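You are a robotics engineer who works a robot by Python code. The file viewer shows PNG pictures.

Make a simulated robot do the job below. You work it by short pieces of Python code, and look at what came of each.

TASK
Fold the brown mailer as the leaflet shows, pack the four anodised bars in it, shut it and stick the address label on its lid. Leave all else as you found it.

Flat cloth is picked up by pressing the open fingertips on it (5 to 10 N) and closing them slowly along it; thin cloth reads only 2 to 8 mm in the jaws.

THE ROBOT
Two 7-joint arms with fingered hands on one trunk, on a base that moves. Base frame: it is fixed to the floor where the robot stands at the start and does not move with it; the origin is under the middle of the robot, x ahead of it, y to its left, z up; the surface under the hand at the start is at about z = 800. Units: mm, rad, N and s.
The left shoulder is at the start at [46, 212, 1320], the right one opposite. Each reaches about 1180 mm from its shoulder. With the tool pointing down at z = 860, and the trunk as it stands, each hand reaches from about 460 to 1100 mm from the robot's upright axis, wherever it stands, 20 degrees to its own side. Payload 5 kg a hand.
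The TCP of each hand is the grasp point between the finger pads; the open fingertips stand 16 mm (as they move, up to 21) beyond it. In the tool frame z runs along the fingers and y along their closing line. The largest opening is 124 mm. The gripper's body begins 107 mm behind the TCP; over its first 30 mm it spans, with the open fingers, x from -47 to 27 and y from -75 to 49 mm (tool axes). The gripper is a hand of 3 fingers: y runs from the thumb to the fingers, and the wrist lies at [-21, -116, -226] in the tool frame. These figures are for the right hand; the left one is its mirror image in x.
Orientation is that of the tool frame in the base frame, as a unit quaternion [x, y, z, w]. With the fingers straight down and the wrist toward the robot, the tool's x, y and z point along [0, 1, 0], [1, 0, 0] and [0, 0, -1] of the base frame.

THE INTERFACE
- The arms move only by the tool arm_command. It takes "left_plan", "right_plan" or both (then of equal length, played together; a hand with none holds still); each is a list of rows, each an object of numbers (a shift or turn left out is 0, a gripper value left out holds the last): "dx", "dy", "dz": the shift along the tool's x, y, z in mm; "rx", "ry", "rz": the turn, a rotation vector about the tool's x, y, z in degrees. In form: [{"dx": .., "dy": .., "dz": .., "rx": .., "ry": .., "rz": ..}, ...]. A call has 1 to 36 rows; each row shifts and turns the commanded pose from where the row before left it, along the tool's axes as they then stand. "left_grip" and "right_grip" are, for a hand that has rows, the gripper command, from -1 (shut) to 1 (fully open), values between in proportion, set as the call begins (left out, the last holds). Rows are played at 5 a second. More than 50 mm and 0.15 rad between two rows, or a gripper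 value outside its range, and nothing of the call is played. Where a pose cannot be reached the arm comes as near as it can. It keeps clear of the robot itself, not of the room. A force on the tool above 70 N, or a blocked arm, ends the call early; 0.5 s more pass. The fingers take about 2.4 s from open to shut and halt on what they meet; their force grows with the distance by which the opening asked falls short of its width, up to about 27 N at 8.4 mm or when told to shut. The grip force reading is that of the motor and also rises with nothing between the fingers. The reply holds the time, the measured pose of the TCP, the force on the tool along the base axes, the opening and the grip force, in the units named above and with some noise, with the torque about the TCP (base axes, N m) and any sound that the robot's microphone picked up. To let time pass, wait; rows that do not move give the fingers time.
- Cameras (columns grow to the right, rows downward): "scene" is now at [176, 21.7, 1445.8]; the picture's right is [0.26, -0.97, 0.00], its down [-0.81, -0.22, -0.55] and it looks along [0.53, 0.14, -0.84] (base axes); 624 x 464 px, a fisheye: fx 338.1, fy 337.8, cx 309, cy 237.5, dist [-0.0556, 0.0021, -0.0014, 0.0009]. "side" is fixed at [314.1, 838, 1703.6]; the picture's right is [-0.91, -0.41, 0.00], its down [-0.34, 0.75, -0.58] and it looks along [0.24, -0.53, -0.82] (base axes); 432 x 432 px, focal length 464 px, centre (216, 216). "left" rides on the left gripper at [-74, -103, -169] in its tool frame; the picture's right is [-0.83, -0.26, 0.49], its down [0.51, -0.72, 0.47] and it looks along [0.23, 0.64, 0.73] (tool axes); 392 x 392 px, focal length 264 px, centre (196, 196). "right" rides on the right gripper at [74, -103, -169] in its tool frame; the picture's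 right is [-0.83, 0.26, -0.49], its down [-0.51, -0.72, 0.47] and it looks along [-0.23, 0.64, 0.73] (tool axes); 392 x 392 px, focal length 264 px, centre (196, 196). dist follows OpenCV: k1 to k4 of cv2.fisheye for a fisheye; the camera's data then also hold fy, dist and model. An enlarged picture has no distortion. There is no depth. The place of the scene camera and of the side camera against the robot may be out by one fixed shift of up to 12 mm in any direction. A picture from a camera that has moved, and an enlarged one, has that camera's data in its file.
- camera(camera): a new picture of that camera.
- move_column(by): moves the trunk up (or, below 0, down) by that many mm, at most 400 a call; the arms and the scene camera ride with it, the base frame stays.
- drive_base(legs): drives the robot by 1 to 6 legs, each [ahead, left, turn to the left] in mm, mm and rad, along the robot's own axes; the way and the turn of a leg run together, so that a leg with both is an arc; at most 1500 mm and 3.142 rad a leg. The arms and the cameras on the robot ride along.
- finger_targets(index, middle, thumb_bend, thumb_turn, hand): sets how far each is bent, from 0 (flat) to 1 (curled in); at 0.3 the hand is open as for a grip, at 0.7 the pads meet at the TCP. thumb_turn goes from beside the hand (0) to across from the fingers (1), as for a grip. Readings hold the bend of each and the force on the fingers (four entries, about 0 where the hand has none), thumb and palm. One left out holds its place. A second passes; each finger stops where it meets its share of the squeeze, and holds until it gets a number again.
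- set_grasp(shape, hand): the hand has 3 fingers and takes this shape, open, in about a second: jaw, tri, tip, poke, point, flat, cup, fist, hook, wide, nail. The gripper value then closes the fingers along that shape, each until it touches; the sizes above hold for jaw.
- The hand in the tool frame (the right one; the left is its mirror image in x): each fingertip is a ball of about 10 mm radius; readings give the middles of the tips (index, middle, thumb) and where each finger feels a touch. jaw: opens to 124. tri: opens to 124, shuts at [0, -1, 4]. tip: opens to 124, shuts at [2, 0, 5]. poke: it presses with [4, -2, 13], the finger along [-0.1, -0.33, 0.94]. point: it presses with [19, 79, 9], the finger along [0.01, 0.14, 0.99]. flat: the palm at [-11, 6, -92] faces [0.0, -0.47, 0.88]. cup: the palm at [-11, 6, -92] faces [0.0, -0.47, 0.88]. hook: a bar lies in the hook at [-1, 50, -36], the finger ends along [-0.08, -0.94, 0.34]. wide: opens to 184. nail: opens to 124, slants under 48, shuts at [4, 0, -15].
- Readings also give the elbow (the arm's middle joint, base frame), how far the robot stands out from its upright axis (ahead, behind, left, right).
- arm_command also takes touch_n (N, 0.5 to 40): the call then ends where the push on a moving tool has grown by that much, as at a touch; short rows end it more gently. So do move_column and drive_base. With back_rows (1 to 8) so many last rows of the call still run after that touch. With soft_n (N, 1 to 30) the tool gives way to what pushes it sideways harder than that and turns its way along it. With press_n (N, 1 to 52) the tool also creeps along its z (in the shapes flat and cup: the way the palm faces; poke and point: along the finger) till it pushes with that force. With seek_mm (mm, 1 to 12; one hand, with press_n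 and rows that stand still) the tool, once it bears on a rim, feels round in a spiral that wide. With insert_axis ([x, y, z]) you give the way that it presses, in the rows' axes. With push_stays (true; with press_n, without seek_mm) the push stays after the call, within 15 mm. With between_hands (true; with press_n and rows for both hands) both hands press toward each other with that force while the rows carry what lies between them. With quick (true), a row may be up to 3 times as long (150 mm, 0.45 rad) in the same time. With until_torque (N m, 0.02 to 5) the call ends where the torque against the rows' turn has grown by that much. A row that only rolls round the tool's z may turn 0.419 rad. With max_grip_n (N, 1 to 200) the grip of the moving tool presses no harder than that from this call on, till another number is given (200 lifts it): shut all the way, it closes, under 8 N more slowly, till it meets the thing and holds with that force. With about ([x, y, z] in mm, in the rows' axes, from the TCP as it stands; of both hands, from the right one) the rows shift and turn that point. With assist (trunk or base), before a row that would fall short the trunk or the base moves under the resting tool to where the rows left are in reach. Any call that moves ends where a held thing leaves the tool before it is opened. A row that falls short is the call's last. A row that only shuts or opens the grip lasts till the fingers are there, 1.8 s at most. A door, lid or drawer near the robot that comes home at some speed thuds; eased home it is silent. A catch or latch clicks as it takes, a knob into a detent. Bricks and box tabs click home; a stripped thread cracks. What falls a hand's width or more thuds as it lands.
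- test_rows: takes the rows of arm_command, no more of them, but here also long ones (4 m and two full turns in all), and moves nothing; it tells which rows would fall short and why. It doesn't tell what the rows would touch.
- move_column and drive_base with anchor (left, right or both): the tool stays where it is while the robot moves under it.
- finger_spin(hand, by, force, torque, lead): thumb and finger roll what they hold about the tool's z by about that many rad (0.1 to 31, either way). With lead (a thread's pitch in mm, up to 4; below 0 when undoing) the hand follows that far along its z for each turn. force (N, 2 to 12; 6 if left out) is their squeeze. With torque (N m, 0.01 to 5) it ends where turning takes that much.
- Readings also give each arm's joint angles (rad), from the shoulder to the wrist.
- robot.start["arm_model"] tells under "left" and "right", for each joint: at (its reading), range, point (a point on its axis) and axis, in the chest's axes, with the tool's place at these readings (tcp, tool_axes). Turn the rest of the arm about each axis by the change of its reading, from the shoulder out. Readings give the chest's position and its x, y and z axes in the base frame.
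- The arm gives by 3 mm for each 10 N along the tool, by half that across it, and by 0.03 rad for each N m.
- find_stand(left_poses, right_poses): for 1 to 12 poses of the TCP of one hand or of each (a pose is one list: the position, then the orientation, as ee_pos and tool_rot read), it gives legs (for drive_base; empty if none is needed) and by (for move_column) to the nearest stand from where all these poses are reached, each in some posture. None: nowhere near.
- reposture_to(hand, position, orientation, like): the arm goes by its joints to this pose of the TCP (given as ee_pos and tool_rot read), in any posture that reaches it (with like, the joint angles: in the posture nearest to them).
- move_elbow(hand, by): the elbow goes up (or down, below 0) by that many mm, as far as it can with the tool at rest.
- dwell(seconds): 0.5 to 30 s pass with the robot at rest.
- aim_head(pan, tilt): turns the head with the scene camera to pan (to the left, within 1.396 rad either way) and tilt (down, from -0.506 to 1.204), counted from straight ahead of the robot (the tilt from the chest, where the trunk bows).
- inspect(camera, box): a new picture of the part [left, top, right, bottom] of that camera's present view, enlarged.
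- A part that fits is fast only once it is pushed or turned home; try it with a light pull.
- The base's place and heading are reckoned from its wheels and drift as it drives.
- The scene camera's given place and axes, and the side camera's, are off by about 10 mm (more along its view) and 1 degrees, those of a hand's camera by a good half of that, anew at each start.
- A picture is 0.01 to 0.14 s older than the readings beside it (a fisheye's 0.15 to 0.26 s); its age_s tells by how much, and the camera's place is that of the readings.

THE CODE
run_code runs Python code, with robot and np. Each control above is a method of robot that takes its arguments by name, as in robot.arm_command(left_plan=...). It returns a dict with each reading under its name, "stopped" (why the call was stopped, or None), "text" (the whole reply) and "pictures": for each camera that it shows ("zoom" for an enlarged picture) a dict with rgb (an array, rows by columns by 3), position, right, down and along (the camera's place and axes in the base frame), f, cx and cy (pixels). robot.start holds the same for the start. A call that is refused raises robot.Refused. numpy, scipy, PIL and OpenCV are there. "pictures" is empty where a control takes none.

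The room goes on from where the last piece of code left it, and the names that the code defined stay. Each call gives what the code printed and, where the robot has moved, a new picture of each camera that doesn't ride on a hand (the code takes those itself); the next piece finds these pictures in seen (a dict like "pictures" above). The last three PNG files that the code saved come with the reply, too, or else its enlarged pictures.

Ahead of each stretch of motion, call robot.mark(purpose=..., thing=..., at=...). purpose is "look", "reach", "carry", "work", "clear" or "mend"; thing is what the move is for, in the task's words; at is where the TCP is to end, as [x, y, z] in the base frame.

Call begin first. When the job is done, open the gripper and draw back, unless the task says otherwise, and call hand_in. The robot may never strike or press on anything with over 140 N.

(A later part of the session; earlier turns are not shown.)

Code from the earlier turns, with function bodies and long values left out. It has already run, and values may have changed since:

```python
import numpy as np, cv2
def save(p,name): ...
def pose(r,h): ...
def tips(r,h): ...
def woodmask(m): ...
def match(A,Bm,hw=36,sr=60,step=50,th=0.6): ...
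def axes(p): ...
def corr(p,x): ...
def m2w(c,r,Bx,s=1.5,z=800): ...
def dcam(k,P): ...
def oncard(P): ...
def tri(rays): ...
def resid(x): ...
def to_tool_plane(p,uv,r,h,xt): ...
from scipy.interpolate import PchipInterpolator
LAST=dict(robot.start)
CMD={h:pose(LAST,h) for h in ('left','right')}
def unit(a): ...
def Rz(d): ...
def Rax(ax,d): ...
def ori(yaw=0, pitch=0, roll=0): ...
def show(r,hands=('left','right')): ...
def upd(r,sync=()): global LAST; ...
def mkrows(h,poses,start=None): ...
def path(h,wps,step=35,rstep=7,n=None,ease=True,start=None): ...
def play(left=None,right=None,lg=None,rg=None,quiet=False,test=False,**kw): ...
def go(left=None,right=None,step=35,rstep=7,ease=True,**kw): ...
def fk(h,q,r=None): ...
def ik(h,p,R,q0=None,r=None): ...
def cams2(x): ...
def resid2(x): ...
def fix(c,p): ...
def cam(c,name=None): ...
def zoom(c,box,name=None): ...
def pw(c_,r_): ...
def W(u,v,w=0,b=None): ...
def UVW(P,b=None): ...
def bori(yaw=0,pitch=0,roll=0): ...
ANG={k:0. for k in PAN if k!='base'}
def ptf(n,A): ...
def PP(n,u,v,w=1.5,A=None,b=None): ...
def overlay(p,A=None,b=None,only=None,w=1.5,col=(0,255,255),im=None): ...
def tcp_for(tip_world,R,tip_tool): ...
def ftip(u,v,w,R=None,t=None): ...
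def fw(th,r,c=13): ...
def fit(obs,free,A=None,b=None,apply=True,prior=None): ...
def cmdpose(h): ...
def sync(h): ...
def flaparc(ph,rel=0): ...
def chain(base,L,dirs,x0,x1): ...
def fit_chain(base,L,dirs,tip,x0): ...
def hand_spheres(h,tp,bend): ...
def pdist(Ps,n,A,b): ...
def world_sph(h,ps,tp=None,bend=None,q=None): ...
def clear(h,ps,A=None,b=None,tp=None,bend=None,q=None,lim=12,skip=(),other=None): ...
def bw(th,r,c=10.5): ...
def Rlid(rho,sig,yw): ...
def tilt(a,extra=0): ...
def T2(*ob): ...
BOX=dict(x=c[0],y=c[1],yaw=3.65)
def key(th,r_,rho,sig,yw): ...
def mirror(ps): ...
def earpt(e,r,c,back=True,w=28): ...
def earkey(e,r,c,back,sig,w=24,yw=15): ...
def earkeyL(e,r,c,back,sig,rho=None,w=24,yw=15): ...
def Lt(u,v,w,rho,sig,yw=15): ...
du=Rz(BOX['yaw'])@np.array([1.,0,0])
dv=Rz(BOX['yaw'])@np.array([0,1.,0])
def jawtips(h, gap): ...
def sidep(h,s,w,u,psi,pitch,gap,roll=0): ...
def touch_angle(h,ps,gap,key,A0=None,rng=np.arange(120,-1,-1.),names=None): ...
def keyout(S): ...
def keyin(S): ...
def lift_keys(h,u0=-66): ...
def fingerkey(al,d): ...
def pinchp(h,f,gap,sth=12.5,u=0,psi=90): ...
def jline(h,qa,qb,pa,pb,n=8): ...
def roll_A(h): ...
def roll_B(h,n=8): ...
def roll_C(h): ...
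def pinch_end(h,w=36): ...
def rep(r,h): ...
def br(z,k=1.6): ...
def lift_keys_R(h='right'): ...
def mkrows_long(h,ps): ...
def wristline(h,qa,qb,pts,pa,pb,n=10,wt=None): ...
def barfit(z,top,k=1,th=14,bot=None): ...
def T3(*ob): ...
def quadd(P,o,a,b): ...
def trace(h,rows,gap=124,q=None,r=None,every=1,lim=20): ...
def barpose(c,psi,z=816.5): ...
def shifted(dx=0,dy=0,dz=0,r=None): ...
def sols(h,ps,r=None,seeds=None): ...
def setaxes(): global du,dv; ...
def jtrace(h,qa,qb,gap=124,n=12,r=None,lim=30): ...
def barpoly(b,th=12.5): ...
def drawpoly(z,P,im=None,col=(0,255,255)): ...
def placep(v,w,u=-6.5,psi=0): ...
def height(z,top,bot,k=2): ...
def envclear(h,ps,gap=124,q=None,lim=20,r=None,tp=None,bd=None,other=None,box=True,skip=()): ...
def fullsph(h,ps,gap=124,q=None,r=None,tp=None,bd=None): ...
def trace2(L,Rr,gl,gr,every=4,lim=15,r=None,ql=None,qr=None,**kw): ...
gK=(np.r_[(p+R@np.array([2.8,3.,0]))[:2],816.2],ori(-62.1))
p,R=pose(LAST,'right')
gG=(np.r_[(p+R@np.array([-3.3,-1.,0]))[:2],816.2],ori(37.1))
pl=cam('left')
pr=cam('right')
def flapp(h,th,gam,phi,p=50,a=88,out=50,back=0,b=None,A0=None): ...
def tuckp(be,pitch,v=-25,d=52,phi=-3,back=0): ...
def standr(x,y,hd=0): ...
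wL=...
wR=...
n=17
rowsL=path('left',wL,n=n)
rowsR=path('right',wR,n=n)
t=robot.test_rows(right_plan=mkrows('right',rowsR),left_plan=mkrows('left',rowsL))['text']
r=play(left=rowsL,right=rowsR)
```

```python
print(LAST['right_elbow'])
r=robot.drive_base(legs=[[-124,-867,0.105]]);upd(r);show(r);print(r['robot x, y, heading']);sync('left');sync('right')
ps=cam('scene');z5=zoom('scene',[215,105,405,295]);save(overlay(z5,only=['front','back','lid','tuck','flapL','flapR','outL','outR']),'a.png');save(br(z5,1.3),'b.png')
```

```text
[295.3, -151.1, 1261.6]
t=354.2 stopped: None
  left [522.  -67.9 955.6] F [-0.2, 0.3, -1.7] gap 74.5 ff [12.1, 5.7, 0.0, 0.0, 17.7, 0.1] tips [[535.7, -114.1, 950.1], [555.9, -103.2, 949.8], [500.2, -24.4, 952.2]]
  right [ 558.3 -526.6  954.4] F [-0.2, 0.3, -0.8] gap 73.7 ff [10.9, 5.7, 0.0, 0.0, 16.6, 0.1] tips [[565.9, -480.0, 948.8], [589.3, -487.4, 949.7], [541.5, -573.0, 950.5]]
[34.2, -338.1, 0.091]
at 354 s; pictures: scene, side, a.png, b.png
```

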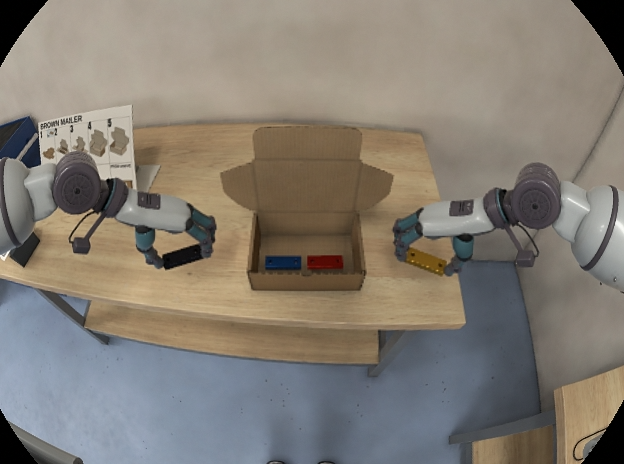

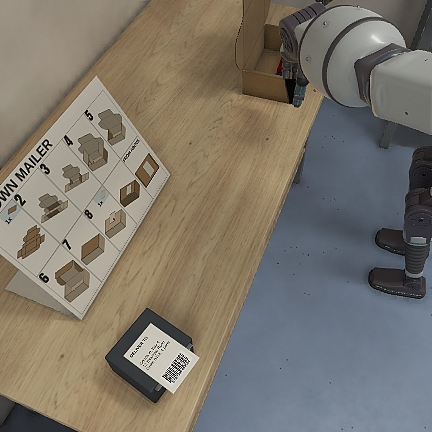

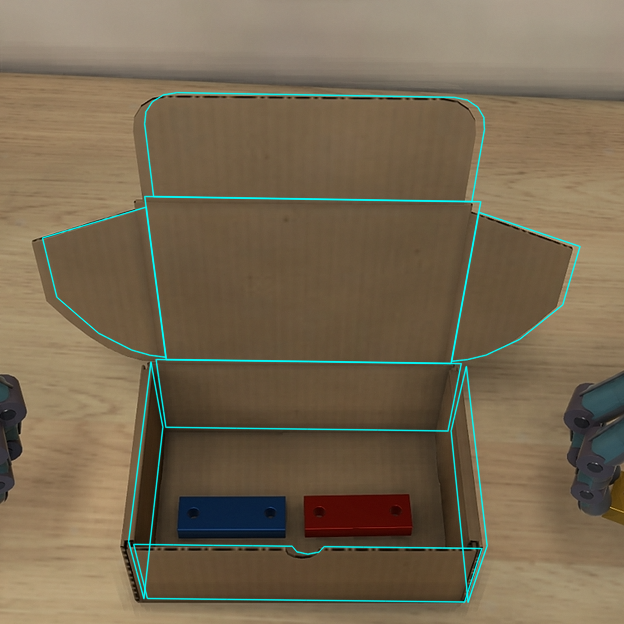

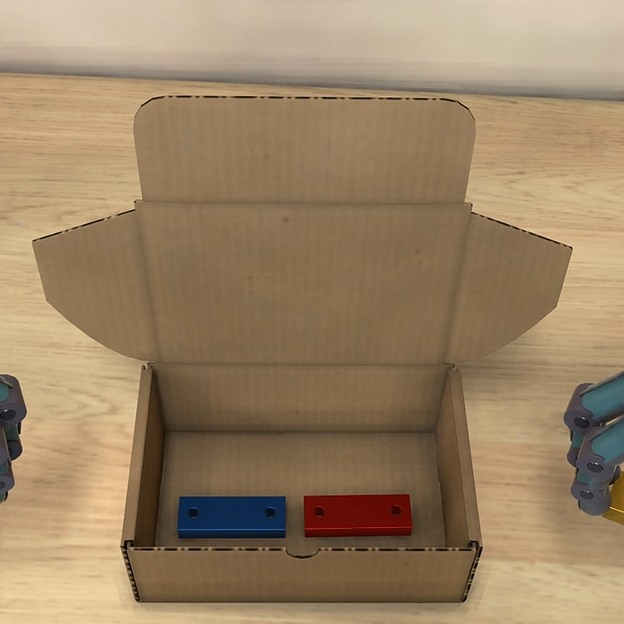

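```python
obs=[(z5,'base',(-78.5,118,0),(136,602)),(z5,'base',(-78.5,-118,0),(465,601)),(z5,'front',(-156.5,115,1.5),(133,549)),(z5,'front',(-156.5,-115,1.5),(474,549)),(z5,'lid',(306.3,107.4,1.5),(135,201)),(z5,'lid',(306.3,-107.4,1.5),(471,202)),(z5,'flapL',(274,178,1.5),(33,241)),(z5,'flapR',(274,-178,1.5),(572,247)),(z5,'tuck',(380.3,0,1.5),(306,97)),(z5,'outL',(-77.4,199,0),(121,545)),(z5,'outR',(-77.4,-199,0),(483,545)),(z5,'back',(157,0,3),(302,364))]
fit(obs,['x','y','yaw','front','back','lid','flapL','flapR','tuck','outL','outR']);setaxes()
for pts in ([(179,496),(286,496),(286,531),(178,531)],[(304,495),(410,494),(412,529),(304,529)]):
    b=barfit(z5,pts,1,th=15.5);print(UVW(b['c']).round(1),b['yaw'],b['L'])
def endp(h,u,v,w,lean=0,psi=90):
    R=Rax(dv,-lean)@bori(psi if h=='right' else -psi,0);m=-3.5 if h=='right' else 3.8
    return (W(u,v,w)-R@np.array([m,-1,10.3 if h=='right' else 11.2]),R)   # (u,v,w): the bar's middle
for u,lean,psi in ((28,0,90),(28,8,90),(27,10,88),(27,12,90)):
    ps_=endp('left',u,5,3+6.3,lean,psi);q,e,_=ik('left',*ps_)
    print(u,lean,ps_[1][:,2].round(2),envclear('left',ps_,86,q,25),[envclear('left',(ps_[0]+[0,0,dz],ps_[1]),86,q,25) for dz in (40,100)])
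```

```text
{'x': 630.6, 'y': -293.1, 'yaw': 6.2, 'front': 88.1, 'back': 87.6, 'lid': -0.5, 'flapL': 1.1, 'flapR': 3.8, 'tuck': -0.7, 'outL': 89.5, 'outR': 90.0} res mm [1.8 1.1 3.1 1.9 0.4 0.6 0.  0.2 0.1 0.7 1.  0.4]
[-11.9  51.9  15.5] -83.8 [81.2 30.9 80.  30.8]
[-10.4 -42.3  15.5] -83.5 [80.9 31.  80.5 30.1]
28 0 [ 0.  0. -1.] ['table-middletip 6', 'base-middletip 3', 'lid-wrist -14', 'tuck-wrist -14', 'flapL-wrist -11'] [['lid-flange 2', 'tuck-wrist -12', 'flapL-flange 12'], ['tuck-flange 6']]
28 8 [ 0.14  0.02 -0.99] ['table-indextip 5', 'base-indextip 2', 'lid-wrist 17', 'tuck-wrist 18', 'flapL-wrist 19'] [['tuck-wrist 20'], []]
27 10 [ 0.17  0.02 -0.98] ['table-indextip 5', 'base-indextip 2'] [[], []]
27 12 [ 0.21  0.02 -0.98] ['table-indextip 4', 'base-indextip 1'] [[], []]
at 354 s; pictures: none, as the robot has not moved
```

```python
eK=endp('left',30,4,3+6.3+2.0,7)
def upp(ps_,dz,d=0): return (ps_[0]+[0,0,dz]+d*du,ps_[1])
wL=[(W(-20,110,150),Rax(dv,-3)@bori(-85)),upp(eK,100,-6),upp(eK,55),upp(eK,18)]
rowsL=path('left',wL,step=34,rstep=7)+[upp(eK,8),upp(eK,2),eK]
trace2(rowsL,[CMD['right']],78,78,lim=8,every=20)
t=robot.test_rows(left_plan=mkrows('left',rowsL))['text'];print(t);assert 'every row is in reach' in t
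robot.mark(purpose='carry',thing='black bar into the mailer',at=eK[0].round().tolist())
r=play(left=rowsL);rep(r,'left')
save(br(cam('left'),1.5),'a.png')
```

```text
0 L [529. -80. 955.] [ 2.   1.2 -2.1  2.2  1.7 -0.6 -0.4] 0 [] | R [ 558. -526.  954.] [ 1.5  1.3 -1.5  2.2  1.5 -0.8 -0.3] 0 []
13 L [ 655. -287.  824.] [ 1.8  0.6 -2.   1.8  1.6 -0.5 -0.6] 0 ['base-indextip 6'] | R [ 558. -526.  954.] [ 1.5  1.3 -1.5  2.2  1.5 -0.8 -0.3] 0 []
14 L [ 655. -287.  822.] [ 1.8  0.6 -2.   1.8  1.6 -0.5 -0.6] 0 ['table-indextip 7', 'base-indextip 4'] | R [ 558. -526.  954.] [ 1.5  1.3 -1.5  2.2  1.5 -0.8 -0.3] 0 []
every row is in reach
left fingertips at the last pose, as now bent (base frame): [[653.0, -335.0, 816.0], [676.0, -333.0, 819.0], [650.0, -239.0, 818.0]]
t=357.7 stopped: None
  left [ 655.  -288.4  820.1] F [0.2, 0.4, -0.7] gap 74.1 ff [12.0, 5.6, 0.1, 0.1, 17.4, 0.1] tips [[653.1, -336.5, 813.6], [675.6, -332.9, 816.2], [649.6, -240.1, 816.7]]
[0.46, 0.46, 0.46, 0.99] [[-7.7, 47.6, 5.4], [15.2, 46.5, 5.6], [-0.7, -48.6, 3.5]] [[-8.0, 40.6, 4.5], [15.2, 40.0, 4.9], [0.3, -41.1, 5.4]] [array([ 17.7, -45.5,  13.6]), array([ 40.4, -44.5,  16.2]), array([24.6, 50.6, 16.7])] 18.1
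[]
at 358 s; pictures: scene, side, a.png
```

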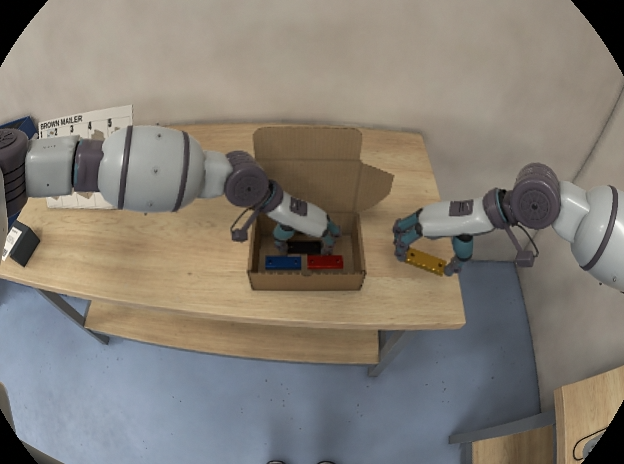

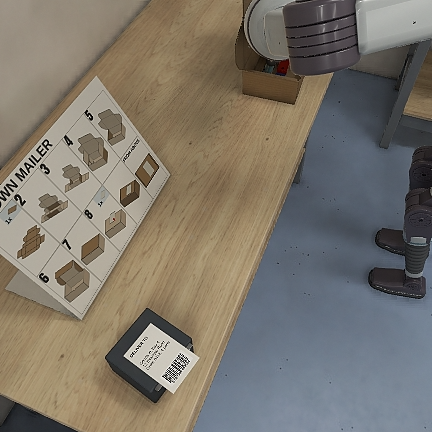

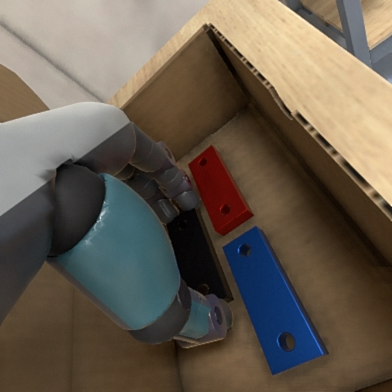

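```python
def flap_pre(h,gam=32,da=62,do=55): return flapp(h,2.5,gam,-3,a=88+da,out=50+do)
eG=endp('right',-11,5,21.3)
e0=upp(eK,-0.7)
wL=[upp(eK,55),upp(eK,108,-8),(W(0,120,175),Rax(dv,-3)@bori(-92,8)),(W(35,215,225),bori(-118,20)),flap_pre('left')]
rowsL=[e0]*3+path('left',wL,step=34,rstep=7,start=e0)
wR=[(W(-25,-110,152),bori(84)),upp(eG,95),upp(eG,50),upp(eG,18)]
rowsR=[CMD['right']]*8+path('right',wR,step=34,rstep=7)+[upp(eG,8),upp(eG,2),eG]
print(len(rowsL),len(rowsR));n=max(len(rowsL),len(rowsR))
trace2(rowsL,rowsR,90,78,lim=10,every=6)
t=robot.test_rows(left_plan=mkrows('left',rowsL+[rowsL[-1]]*(n-len(rowsL))),right_plan=mkrows('right',rowsR+[rowsR[-1]]*(n-len(rowsR))))['text'];print(t)
```

```text
23 23
0 L [ 655. -287.  821.] [ 1.8  0.6 -2.   1.8  1.6 -0.5 -0.6] 0 ['table-indextip 6', 'base-indextip 3'] | R [ 558. -526.  954.] [ 1.5  1.3 -1.5  2.2  1.5 -0.8 -0.3] 0 []
1 L [ 655. -287.  821.] [ 1.8  0.6 -2.   1.8  1.6 -0.5 -0.6] 0 ['table-indextip 6', 'base-indextip 3'] | R [ 558. -526.  954.] [ 1.5  1.3 -1.5  2.2  1.5 -0.8 -0.3] 0 []
2 L [ 655. -287.  821.] [ 1.8  0.6 -2.   1.8  1.6 -0.5 -0.6] 0 ['table-indextip 6', 'base-indextip 3'] | R [ 558. -526.  954.] [ 1.5  1.3 -1.5  2.2  1.5 -0.8 -0.3] 0 []
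6 L [ 648. -288.  928.] [ 1.9  0.7 -2.   1.9  1.7 -0.6 -0.5] 0 [] | R [ 558. -526.  954.] [ 1.5  1.3 -1.5  2.2  1.5 -0.8 -0.3] 0 []
12 L [ 625. -118. 1002.] [ 1.8  1.  -1.7  1.8  2.3 -1.  -1.4] 0 [] | R [ 618. -405.  952.] [ 1.6  1.  -1.5  2.   1.7 -0.9 -0.6] 0 []
18 L [ 665.  -72. 1032.] [ 1.7  1.  -1.5  1.6  2.4 -1.3 -2. ] 0 [] | R [ 616. -289.  864.] [ 1.5  0.7 -1.5  1.8  1.6 -0.9 -0.6] 0 []
22 L [ 690.  -71. 1034.] [ 1.7  1.  -1.5  1.6  2.4 -1.3 -2.3] 0 [] | R [ 616. -289.  832.] [ 1.4  0.7 -1.5  1.8  1.5 -0.8 -0.6] 0 []
every row is in reach
left fingertips at the last pose, as now bent (base frame): [[652.0, -100.0, 1027.0], [664.0, -113.0, 1042.0], [728.0, -41.0, 1029.0]]
right fingertips at the last pose, as now bent (base frame): [[603.0, -244.0, 827.0], [626.0, -240.0, 827.0], [621.0, -338.0, 829.0]]
at 358 s; pictures: scene, side
```

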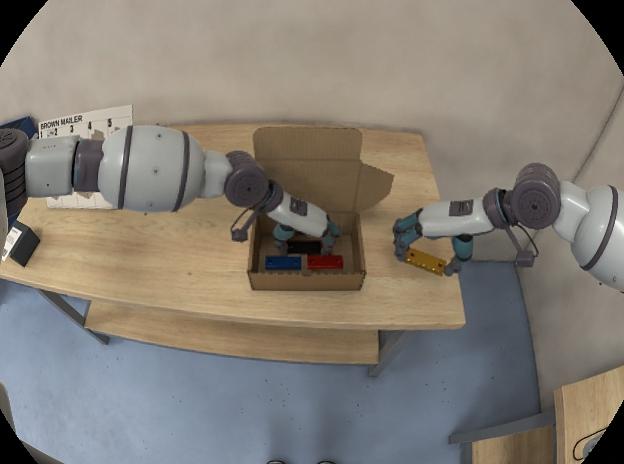

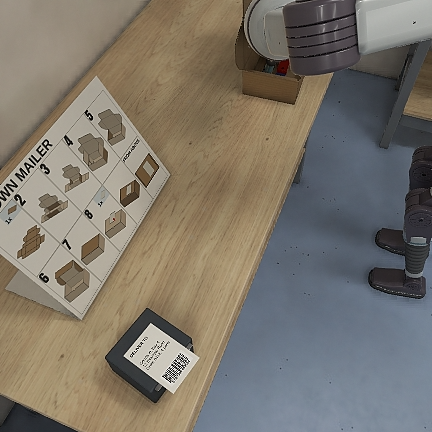

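```python
robot.mark(purpose='carry',thing='gold bar into the mailer',at=eG[0].round().tolist())
r=play(left=rowsL,right=rowsR,lg=90/62-1);rep(r,'right');print(r['left_joint angles'],r['right_joint angles'])
z5=zoom('scene',[235,185,375,305]);save(br(z5,1.4),'b.png');save(br(cam('right'),1.6),'a.png')
```

```text
t=363.6 stopped: None
  left [ 690.7  -72.3 1034.5] F [0.2, -0.1, 0.4] gap 88.8 ff [0.1, 0.0, 0.0, 0.1, 0.0, 0.0] tips [[646.8, -106.7, 1027.5], [659.6, -119.2, 1041.3], [735.1, -37.9, 1029.4]]
  right [ 614.4 -288.4  831.2] F [1.0, 0.2, -1.3] gap 73.7 ff [10.9, 5.6, 0.1, 0.0, 16.7, 0.1] tips [[601.5, -243.0, 825.1], [625.8, -239.8, 825.9], [618.8, -337.6, 827.8]]
[0.47, 0.46, 0.46, 1.0] [[8.2, 46.5, 5.8], [-16.3, 47.2, 5.0], [0.6, -49.4, 3.7]] [[8.3, 38.8, 5.1], [-15.5, 39.3, 4.4], [0.7, -41.2, 3.5]] [array([-23.5,  52.9,  25.1]), array([ 1. , 53.5, 25.9]), array([-16.5, -43. ,  27.8])] 17.9
[]
[1.698, 1.004, -1.482, 1.602, 2.377, -1.271, -2.328] [1.443, 0.705, -1.529, 1.805, 1.525, -0.846, -0.616]
at 364 s; pictures: scene, side, b.png, a.png
```

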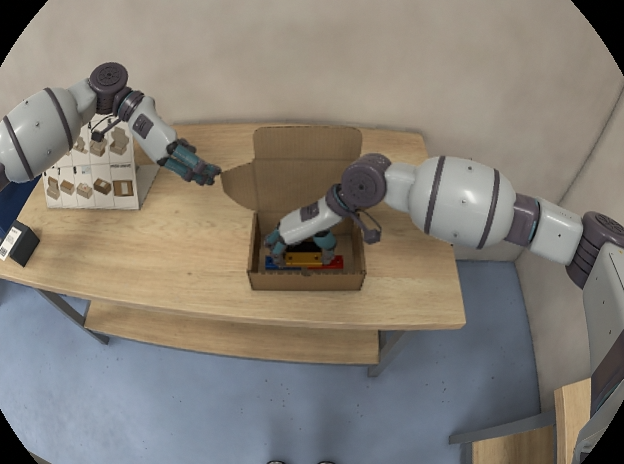

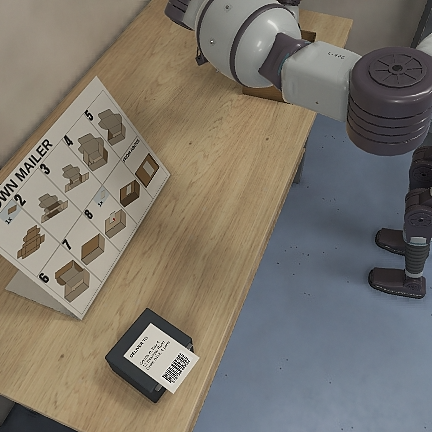

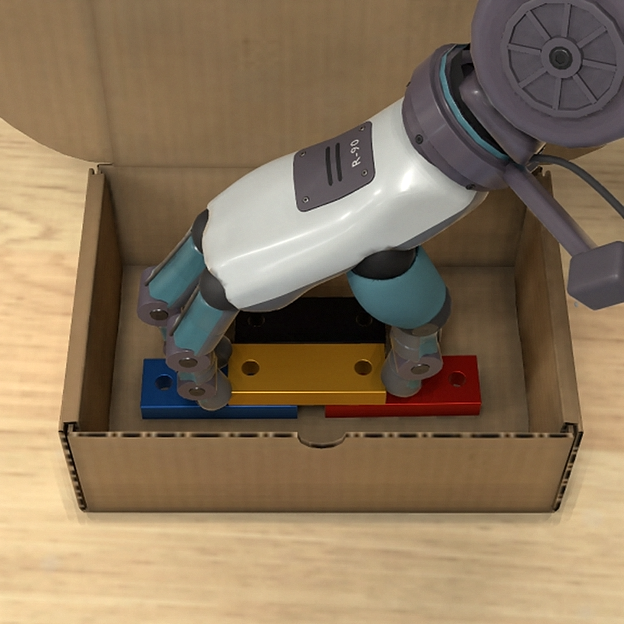

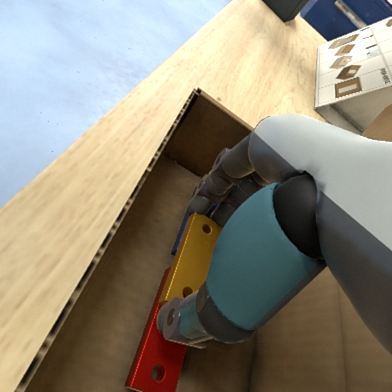

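```python
e0=upp(eG,-0.8)
preT=tuckp(0,25,d=98)
rowsA=[e0]*3+path('right',[upp(eG,50),upp(eG,105)],n=4,start=e0)
wR=[(W(-25,-15,215),bori(55,8)),(W(-5,-25,300),bori(18,20)),(W(45,-25,335),bori(3,25)),preT]
rowsB=path('right',wR,step=34,rstep=7.5,start=rowsA[-1])
TK=[(0,25),(15,36),(30,45),(60,62),(90,78),(108,86)]
seqT=[tuckp(*k) for k in TK]
trace2([CMD['left']],rowsA+rowsB,89,60,lim=10,every=6)
t=robot.test_rows(right_plan=mkrows_long('right',rowsA+rowsB+seqT))['text'];print(t);assert 'every row is in reach' in t
robot.mark(purpose='clear',thing='gold bar',at=rowsA[-1][0].round().tolist())
r=play(right=rowsA,rg=88/62-1);assert r['stopped'] is None
robot.mark(purpose='reach',thing='tuck flap of the mailer',at=seqT[0][0].round().tolist())
r=play(right=rowsB,rg=42/62-1);assert r['stopped'] is None
print(r['right_joint angles'],r['right_elbow'])
pr=cam('right');save(cv2.resize(overlay(pr,only=['tuck','lid']),(784,784)),'a.png')
z6=zoom('side',[200,0,340,140]);save(cv2.resize(overlay(z6,only=['tuck','lid','flapL','outL']),(784,784)),'b.png')
```

```text
0 L [ 690.  -71. 1034.] [ 1.7  1.  -1.5  1.6  2.4 -1.3 -2.3] 0 [] | R [ 616. -289.  831.] [ 1.4  0.7 -1.5  1.8  1.5 -0.8 -0.6] 0 []
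6 L [ 690.  -71. 1034.] [ 1.7  1.  -1.5  1.6  2.4 -1.3 -2.3] 0 [] | R [ 616. -289.  937.] [ 1.6  0.7 -1.5  1.9  1.6 -0.9 -0.5] 0 []
12 L [ 690.  -71. 1034.] [ 1.7  1.  -1.5  1.6  2.4 -1.3 -2.3] 0 [] | R [ 608. -312. 1023.] [ 1.5  0.9 -1.3  2.2  1.  -0.9  0.5] 0 []
18 L [ 690.  -71. 1034.] [ 1.7  1.  -1.5  1.6  2.4 -1.3 -2.3] 0 [] | R [ 652. -316. 1125.] [ 1.5  0.8 -1.2  2.4  0.4 -1.5  1.2] 0 []
21 L [ 690.  -71. 1034.] [ 1.7  1.  -1.5  1.6  2.4 -1.3 -2.3] 0 [] | R [ 725. -308. 1132.] [ 1.5  0.7 -1.2  2.2  0.3 -1.6  1.3] 0 []
every row is in reach
right fingertips at the last pose, as now bent (base frame): [[675.0, -305.0, 1063.0], [677.0, -329.0, 1064.0], [667.0, -314.0, 967.0]]
t=366.2 stopped: None
  right [ 615.4 -288.4  935.6] F [-0.3, 1.3, -0.9] gap 87.4 ff [0.0, 0.1, 0.1, 0.0, 0.0, 0.1] tips [[602.0, -235.6, 929.7], [624.5, -232.4, 930.0], [621.8, -343.2, 932.8]]
t=369.7 stopped: None
  right [ 723.1 -308.3 1131.9] F [-0.6, 0.1, -0.2] gap 43.4 ff [0.0, 0.0, 0.1, 0.1, 0.0, 0.0] tips [[751.1, -296.3, 1139.5], [755.4, -321.2, 1140.8], [696.8, -310.8, 1114.3]]
[1.539, 0.672, -1.246, 2.22, 0.33, -1.592, 1.304] [490.4, -783.4, 1188.8]
at 370 s; pictures: scene, side, a.png, b.png
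```

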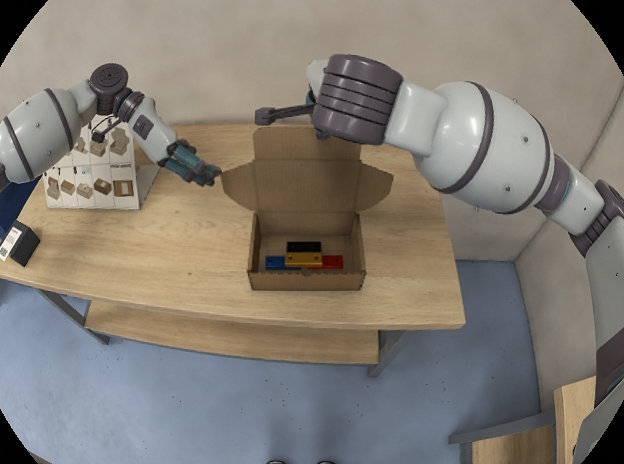

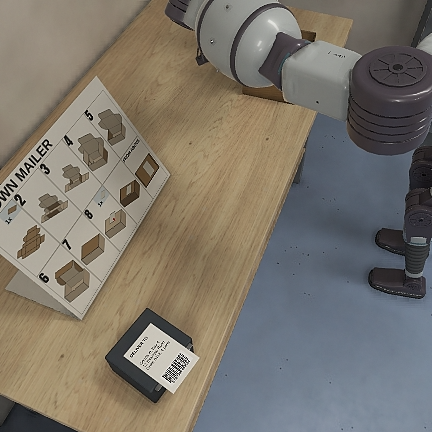

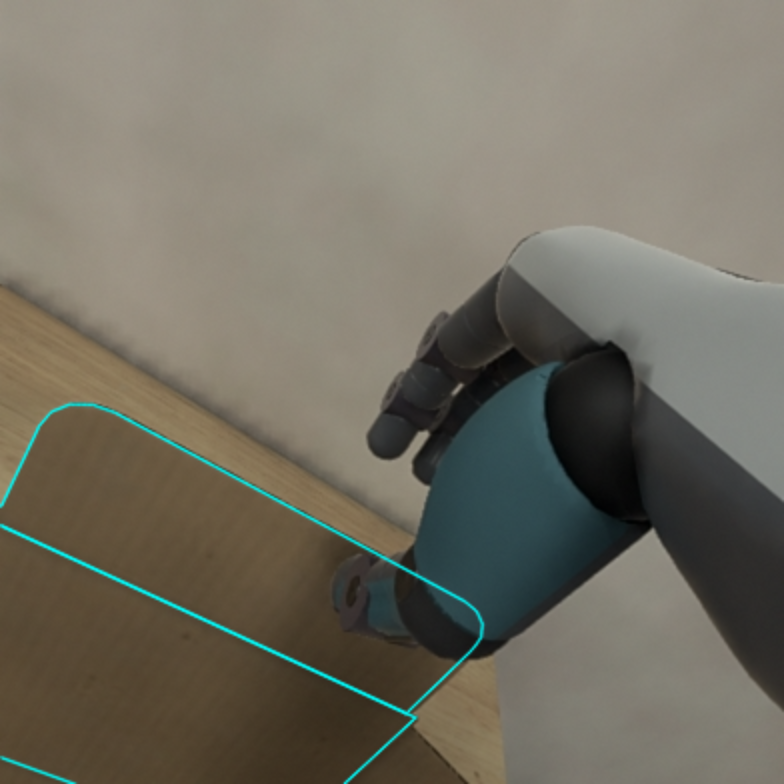

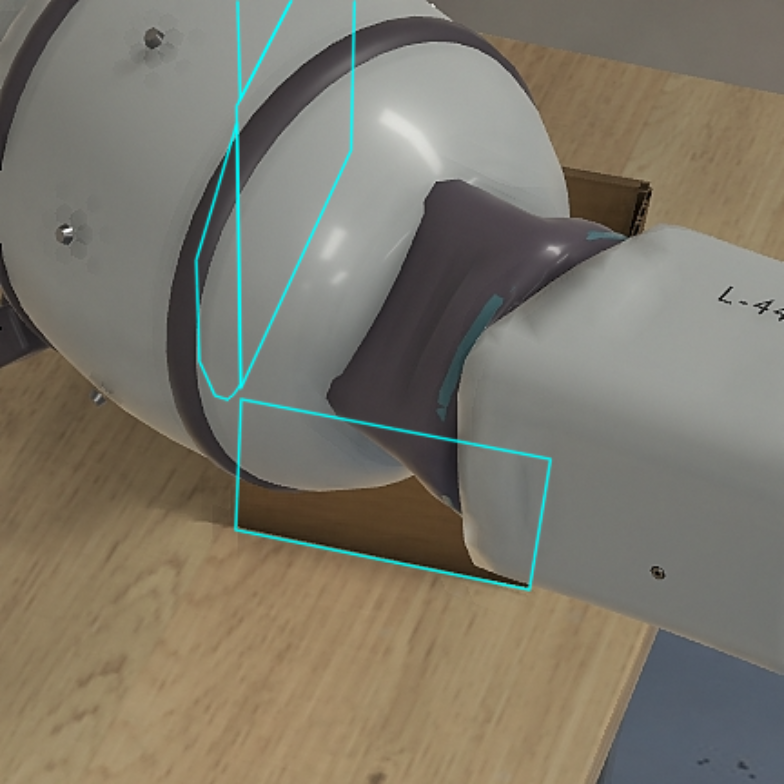

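```python
robot.mark(purpose='reach',thing='tuck flap of the mailer',at=seqT[0][0].round().tolist())
r=go(right=[seqT[0]],step=16);assert r['stopped'] is None
r=play(right=[seqT[0]]*8,rg=-1,max_grip_n=10);rep(r,'right')
z5=zoom('scene',[215,105,405,295]);save(overlay(z5,only=['front','lid','tuck','flapL','flapR']),'a.png')
pr=cam('right');save(cv2.resize(overlay(pr,only=['tuck','lid']),(784,784)),'b.png')
```

```text
t=371.1 stopped: None
  right [ 722.  -307.5 1085.6] F [-0.1, -0.5, -0.3] gap 43.4 ff [0.0, 0.1, 0.0, 0.0, 0.0, 0.0] tips [[749.9, -295.4, 1093.3], [754.3, -320.2, 1094.7], [695.8, -310.1, 1067.9]]
t=374.5 stopped: None
  right [ 722.  -307.3 1085.1] F [-1.0, 0.4, 0.6] gap 0.6 ff [5.3, 2.6, 0.0, 0.0, 8.6, 0.0] tips [[729.6, -297.8, 1083.3], [732.8, -322.5, 1085.8], [712.3, -308.5, 1077.8]]
[0.7, 0.7, 0.68, 1.0] [[8.6, 7.1, 5.2], [-16.3, 8.5, 3.2], [-0.1, -11.9, 2.5]] [[8.2, 0.3, 2.4], [-15.6, 0.1, 0.8], [0.5, -5.2, 6.7]] [array([ 97.9, -15.4, 283.3]), array([ 98.4, -40.3, 285.8]), array([ 79.6, -24.2, 277.8])] 9.8
[]
at 375 s; pictures: scene, side, a.png, b.png
```

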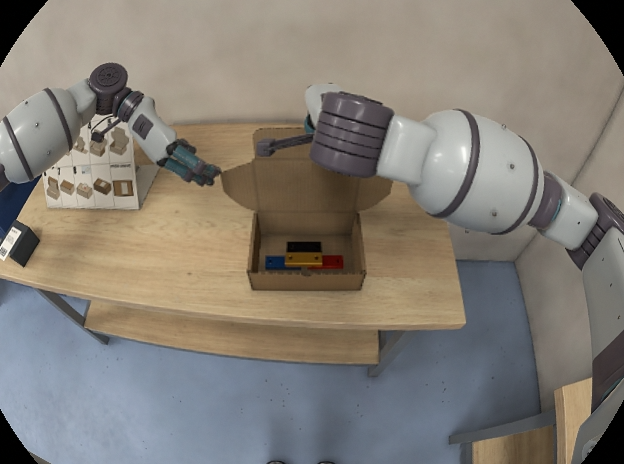

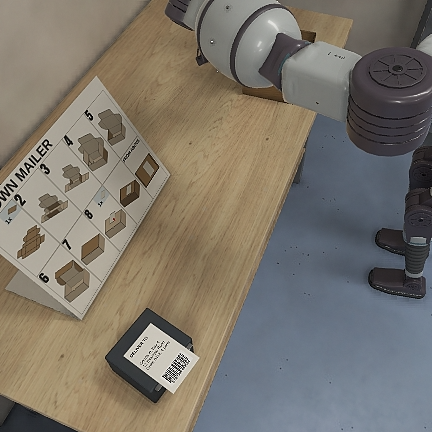

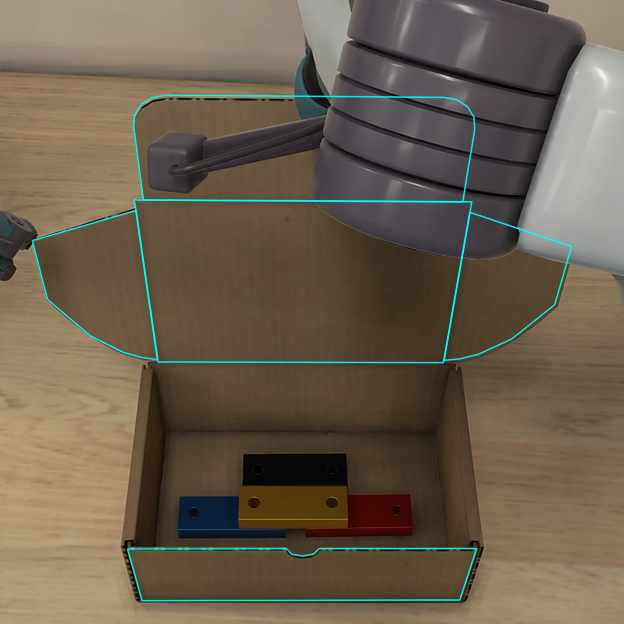

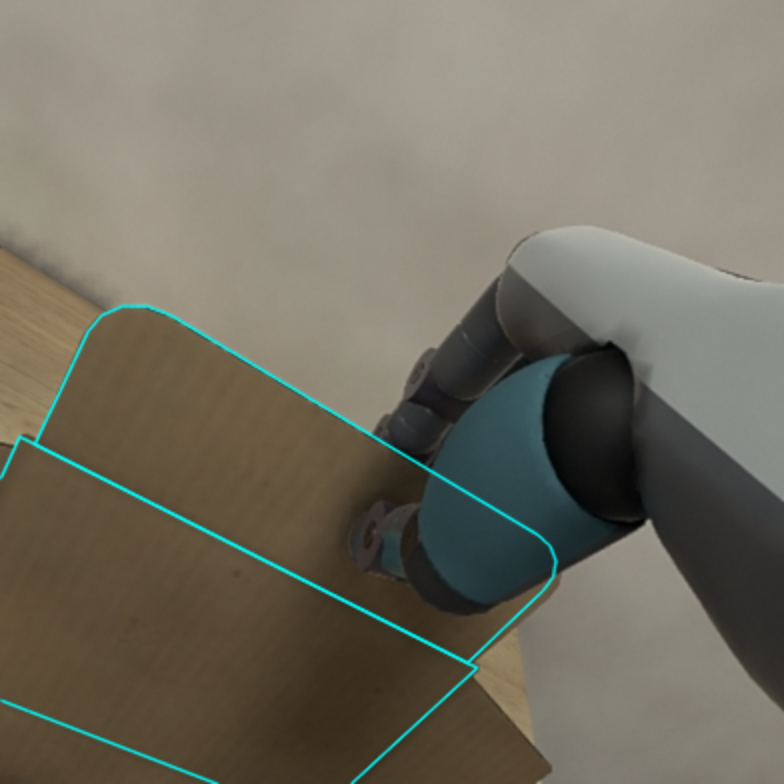

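```python
fP=PchipInterpolator([k[0] for k in TK],[k[1] for k in TK])
robot.mark(purpose='work',thing='tuck flap of the mailer',at=tuckp(108,86)[0].round().tolist())
rows=[tuckp(b_,float(fP(b_))) for b_ in (3,9,17,26,35,44,50)]
r=play(right=rows);rep(r,'right')
A=dict(ANG,tuck=50)
z5=zoom('scene',[215,105,405,295]);save(overlay(z5,A,only=['front','lid','tuck','flapL','flapR']),'a.png')
pr=cam('right');save(cv2.resize(overlay(pr,A,only=['tuck','lid']),(784,784)),'b.png')
```

```text
t=376.4 stopped: None
  right [ 678.2 -312.5 1072.8] F [-2.3, 1.3, 7.8] gap 3.0 ff [8.7, 4.7, 0.1, 0.0, 10.4, 0.0] tips [[686.9, -303.5, 1078.0], [688.8, -326.9, 1077.9], [675.2, -313.6, 1064.2]]
[0.7, 0.7, 0.68, 1.0] [[8.0, 9.7, 5.2], [-15.5, 9.2, 4.6], [-0.8, -8.9, 2.2]] [[8.6, 3.0, 1.9], [-15.9, 2.1, 2.7], [0.1, -2.8, 4.9]] [array([ 54.9, -16.4, 278. ]), array([ 54.2, -39.9, 277.9]), array([ 42.1, -25.2, 264.2])] 10.2
[]
at 376 s; pictures: scene, side, a.png, b.png
```

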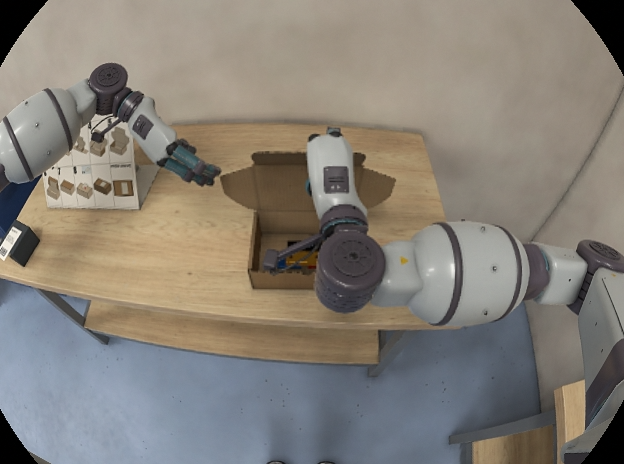

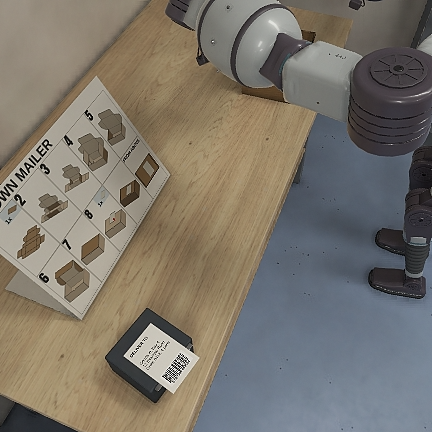

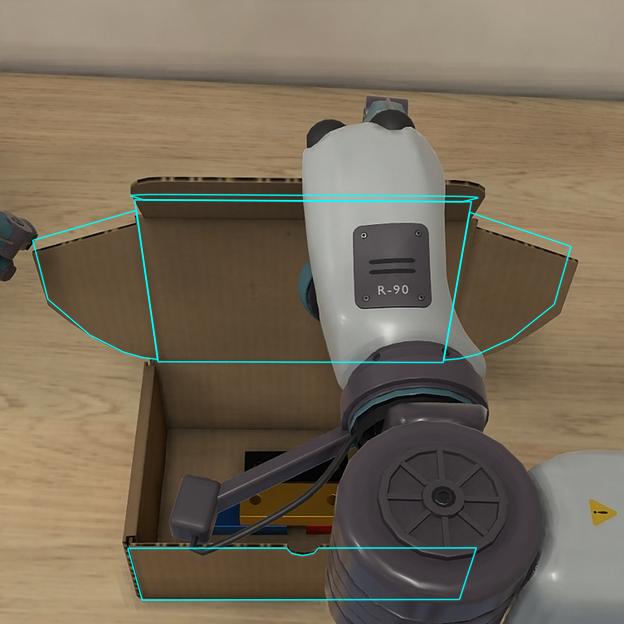

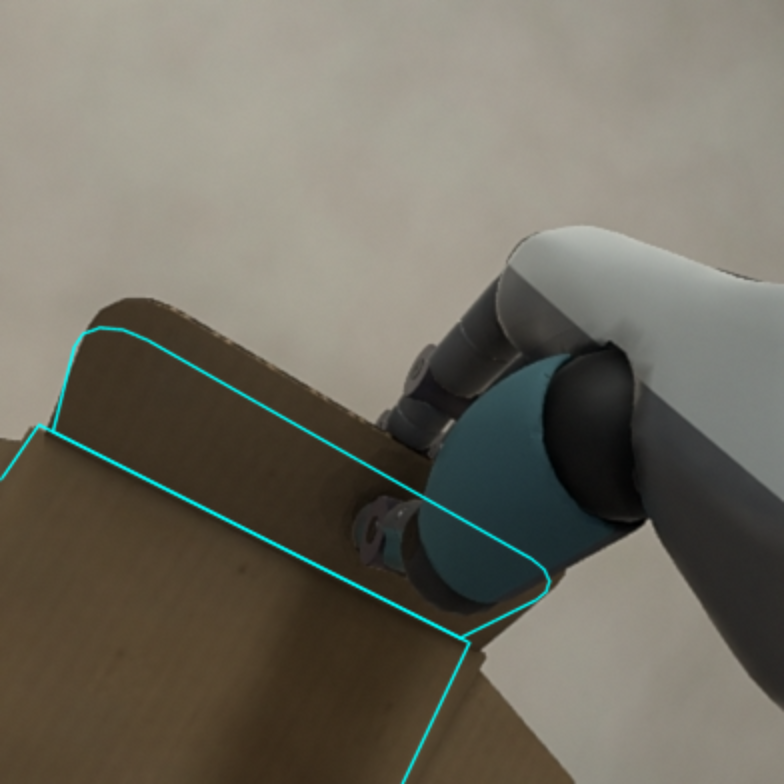

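```python
obs=[(z5,'base',(-78.5,118,0),(137,598)),(z5,'outL',(-77.4,199,0),(123,542)),(z5,'flapL',(274,178,1.5),(33,250)),(z5,'flapR',(274,-178,1.5),(578,261)),(z5,'flapL',(298,107.4,1.5),(135,223)),(z5,'flapR',(298,-107.4,1.5),(477,227)),(z5,'tuck',(380.3,40,1.5),(238,180)),(pr,'tuck',(380.3,80.7,3),(75,149)),(pr,'lid',(306.3,-107.4,3),(242,329))]
A2,b2=fit(obs,['x','y','lid','tuck','flapL','flapR'],A=dict(ANG,tuck=35),apply=False)
def inpanel(n,P,A,b):
    Rm,t=ptf(n,A);return ((UVW(P,b)-t)@Rm).round(1)
T=tips(LAST,'right');print([inpanel('tuck',t,A2,b2) for t in T],CMD['right'][0],LAST['right_ft_torque'])
```

```text
{'x': 632.7, 'y': -293.9, 'lid': 5.6, 'tuck': 30.6, 'flapL': -0.2, 'flapR': 6.0} res mm [2.  1.  0.5 1.8 0.8 2.4 1.3 5.4 0.5]
[array([356.8, -15.4,  -9. ]), array([357.1, -38.9,  -8.4]), array([352.4, -24.2,   9.3])] [ 680.07 -312.85 1067.9 ] [0.01, 0.11, -0.02]
at 376 s; pictures: none, as the robot has not moved
```

```python
BOX.update(b2);setaxes()
rows=[tuckp(b_,float(fP(min(b_,108))),d=51) for b_ in (57,66,75,84,93,101,107,110)]
r=play(right=rows);rep(r,'right')
A=dict(ANG,tuck=108)
z5=zoom('scene',[215,105,405,295]);save(overlay(z5,A,only=['front','lid','tuck','flapL','flapR']),'a.png')
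pr=cam('right');save(cv2.resize(overlay(pr,A,only=['tuck','lid']),(784,784)),'b.png')
pl=cam('left');save(cv2.resize(overlay(pl,A,only=['tuck','lid','flapL']),(784,784)),'c.png')
```

```text
t=378.3 stopped: None
  right [ 668.1 -312.9 1021.3] F [-1.1, 1.3, 9.6] gap 1.1 ff [9.1, 8.7, 0.0, 0.0, 8.4, 0.1] tips [[671.1, -304.6, 1029.4], [674.9, -327.7, 1030.2], [670.6, -312.7, 1009.2]]
[0.7, 0.7, 0.69, 1.0] [[7.9, 8.3, 3.5], [-15.5, 9.2, 4.6], [-0.1, -11.9, 3.2]] [[7.6, 0.8, 6.5], [-17.8, 1.9, 9.4], [-0.4, -3.9, 0.3]] [array([ 37. , -14.8, 229.4]), array([ 38.3, -38.2, 230.2]), array([ 35.7, -22.8, 209.2])] 9.8
[]
at 378 s; pictures: scene, side, a.png, b.png, c.png
```

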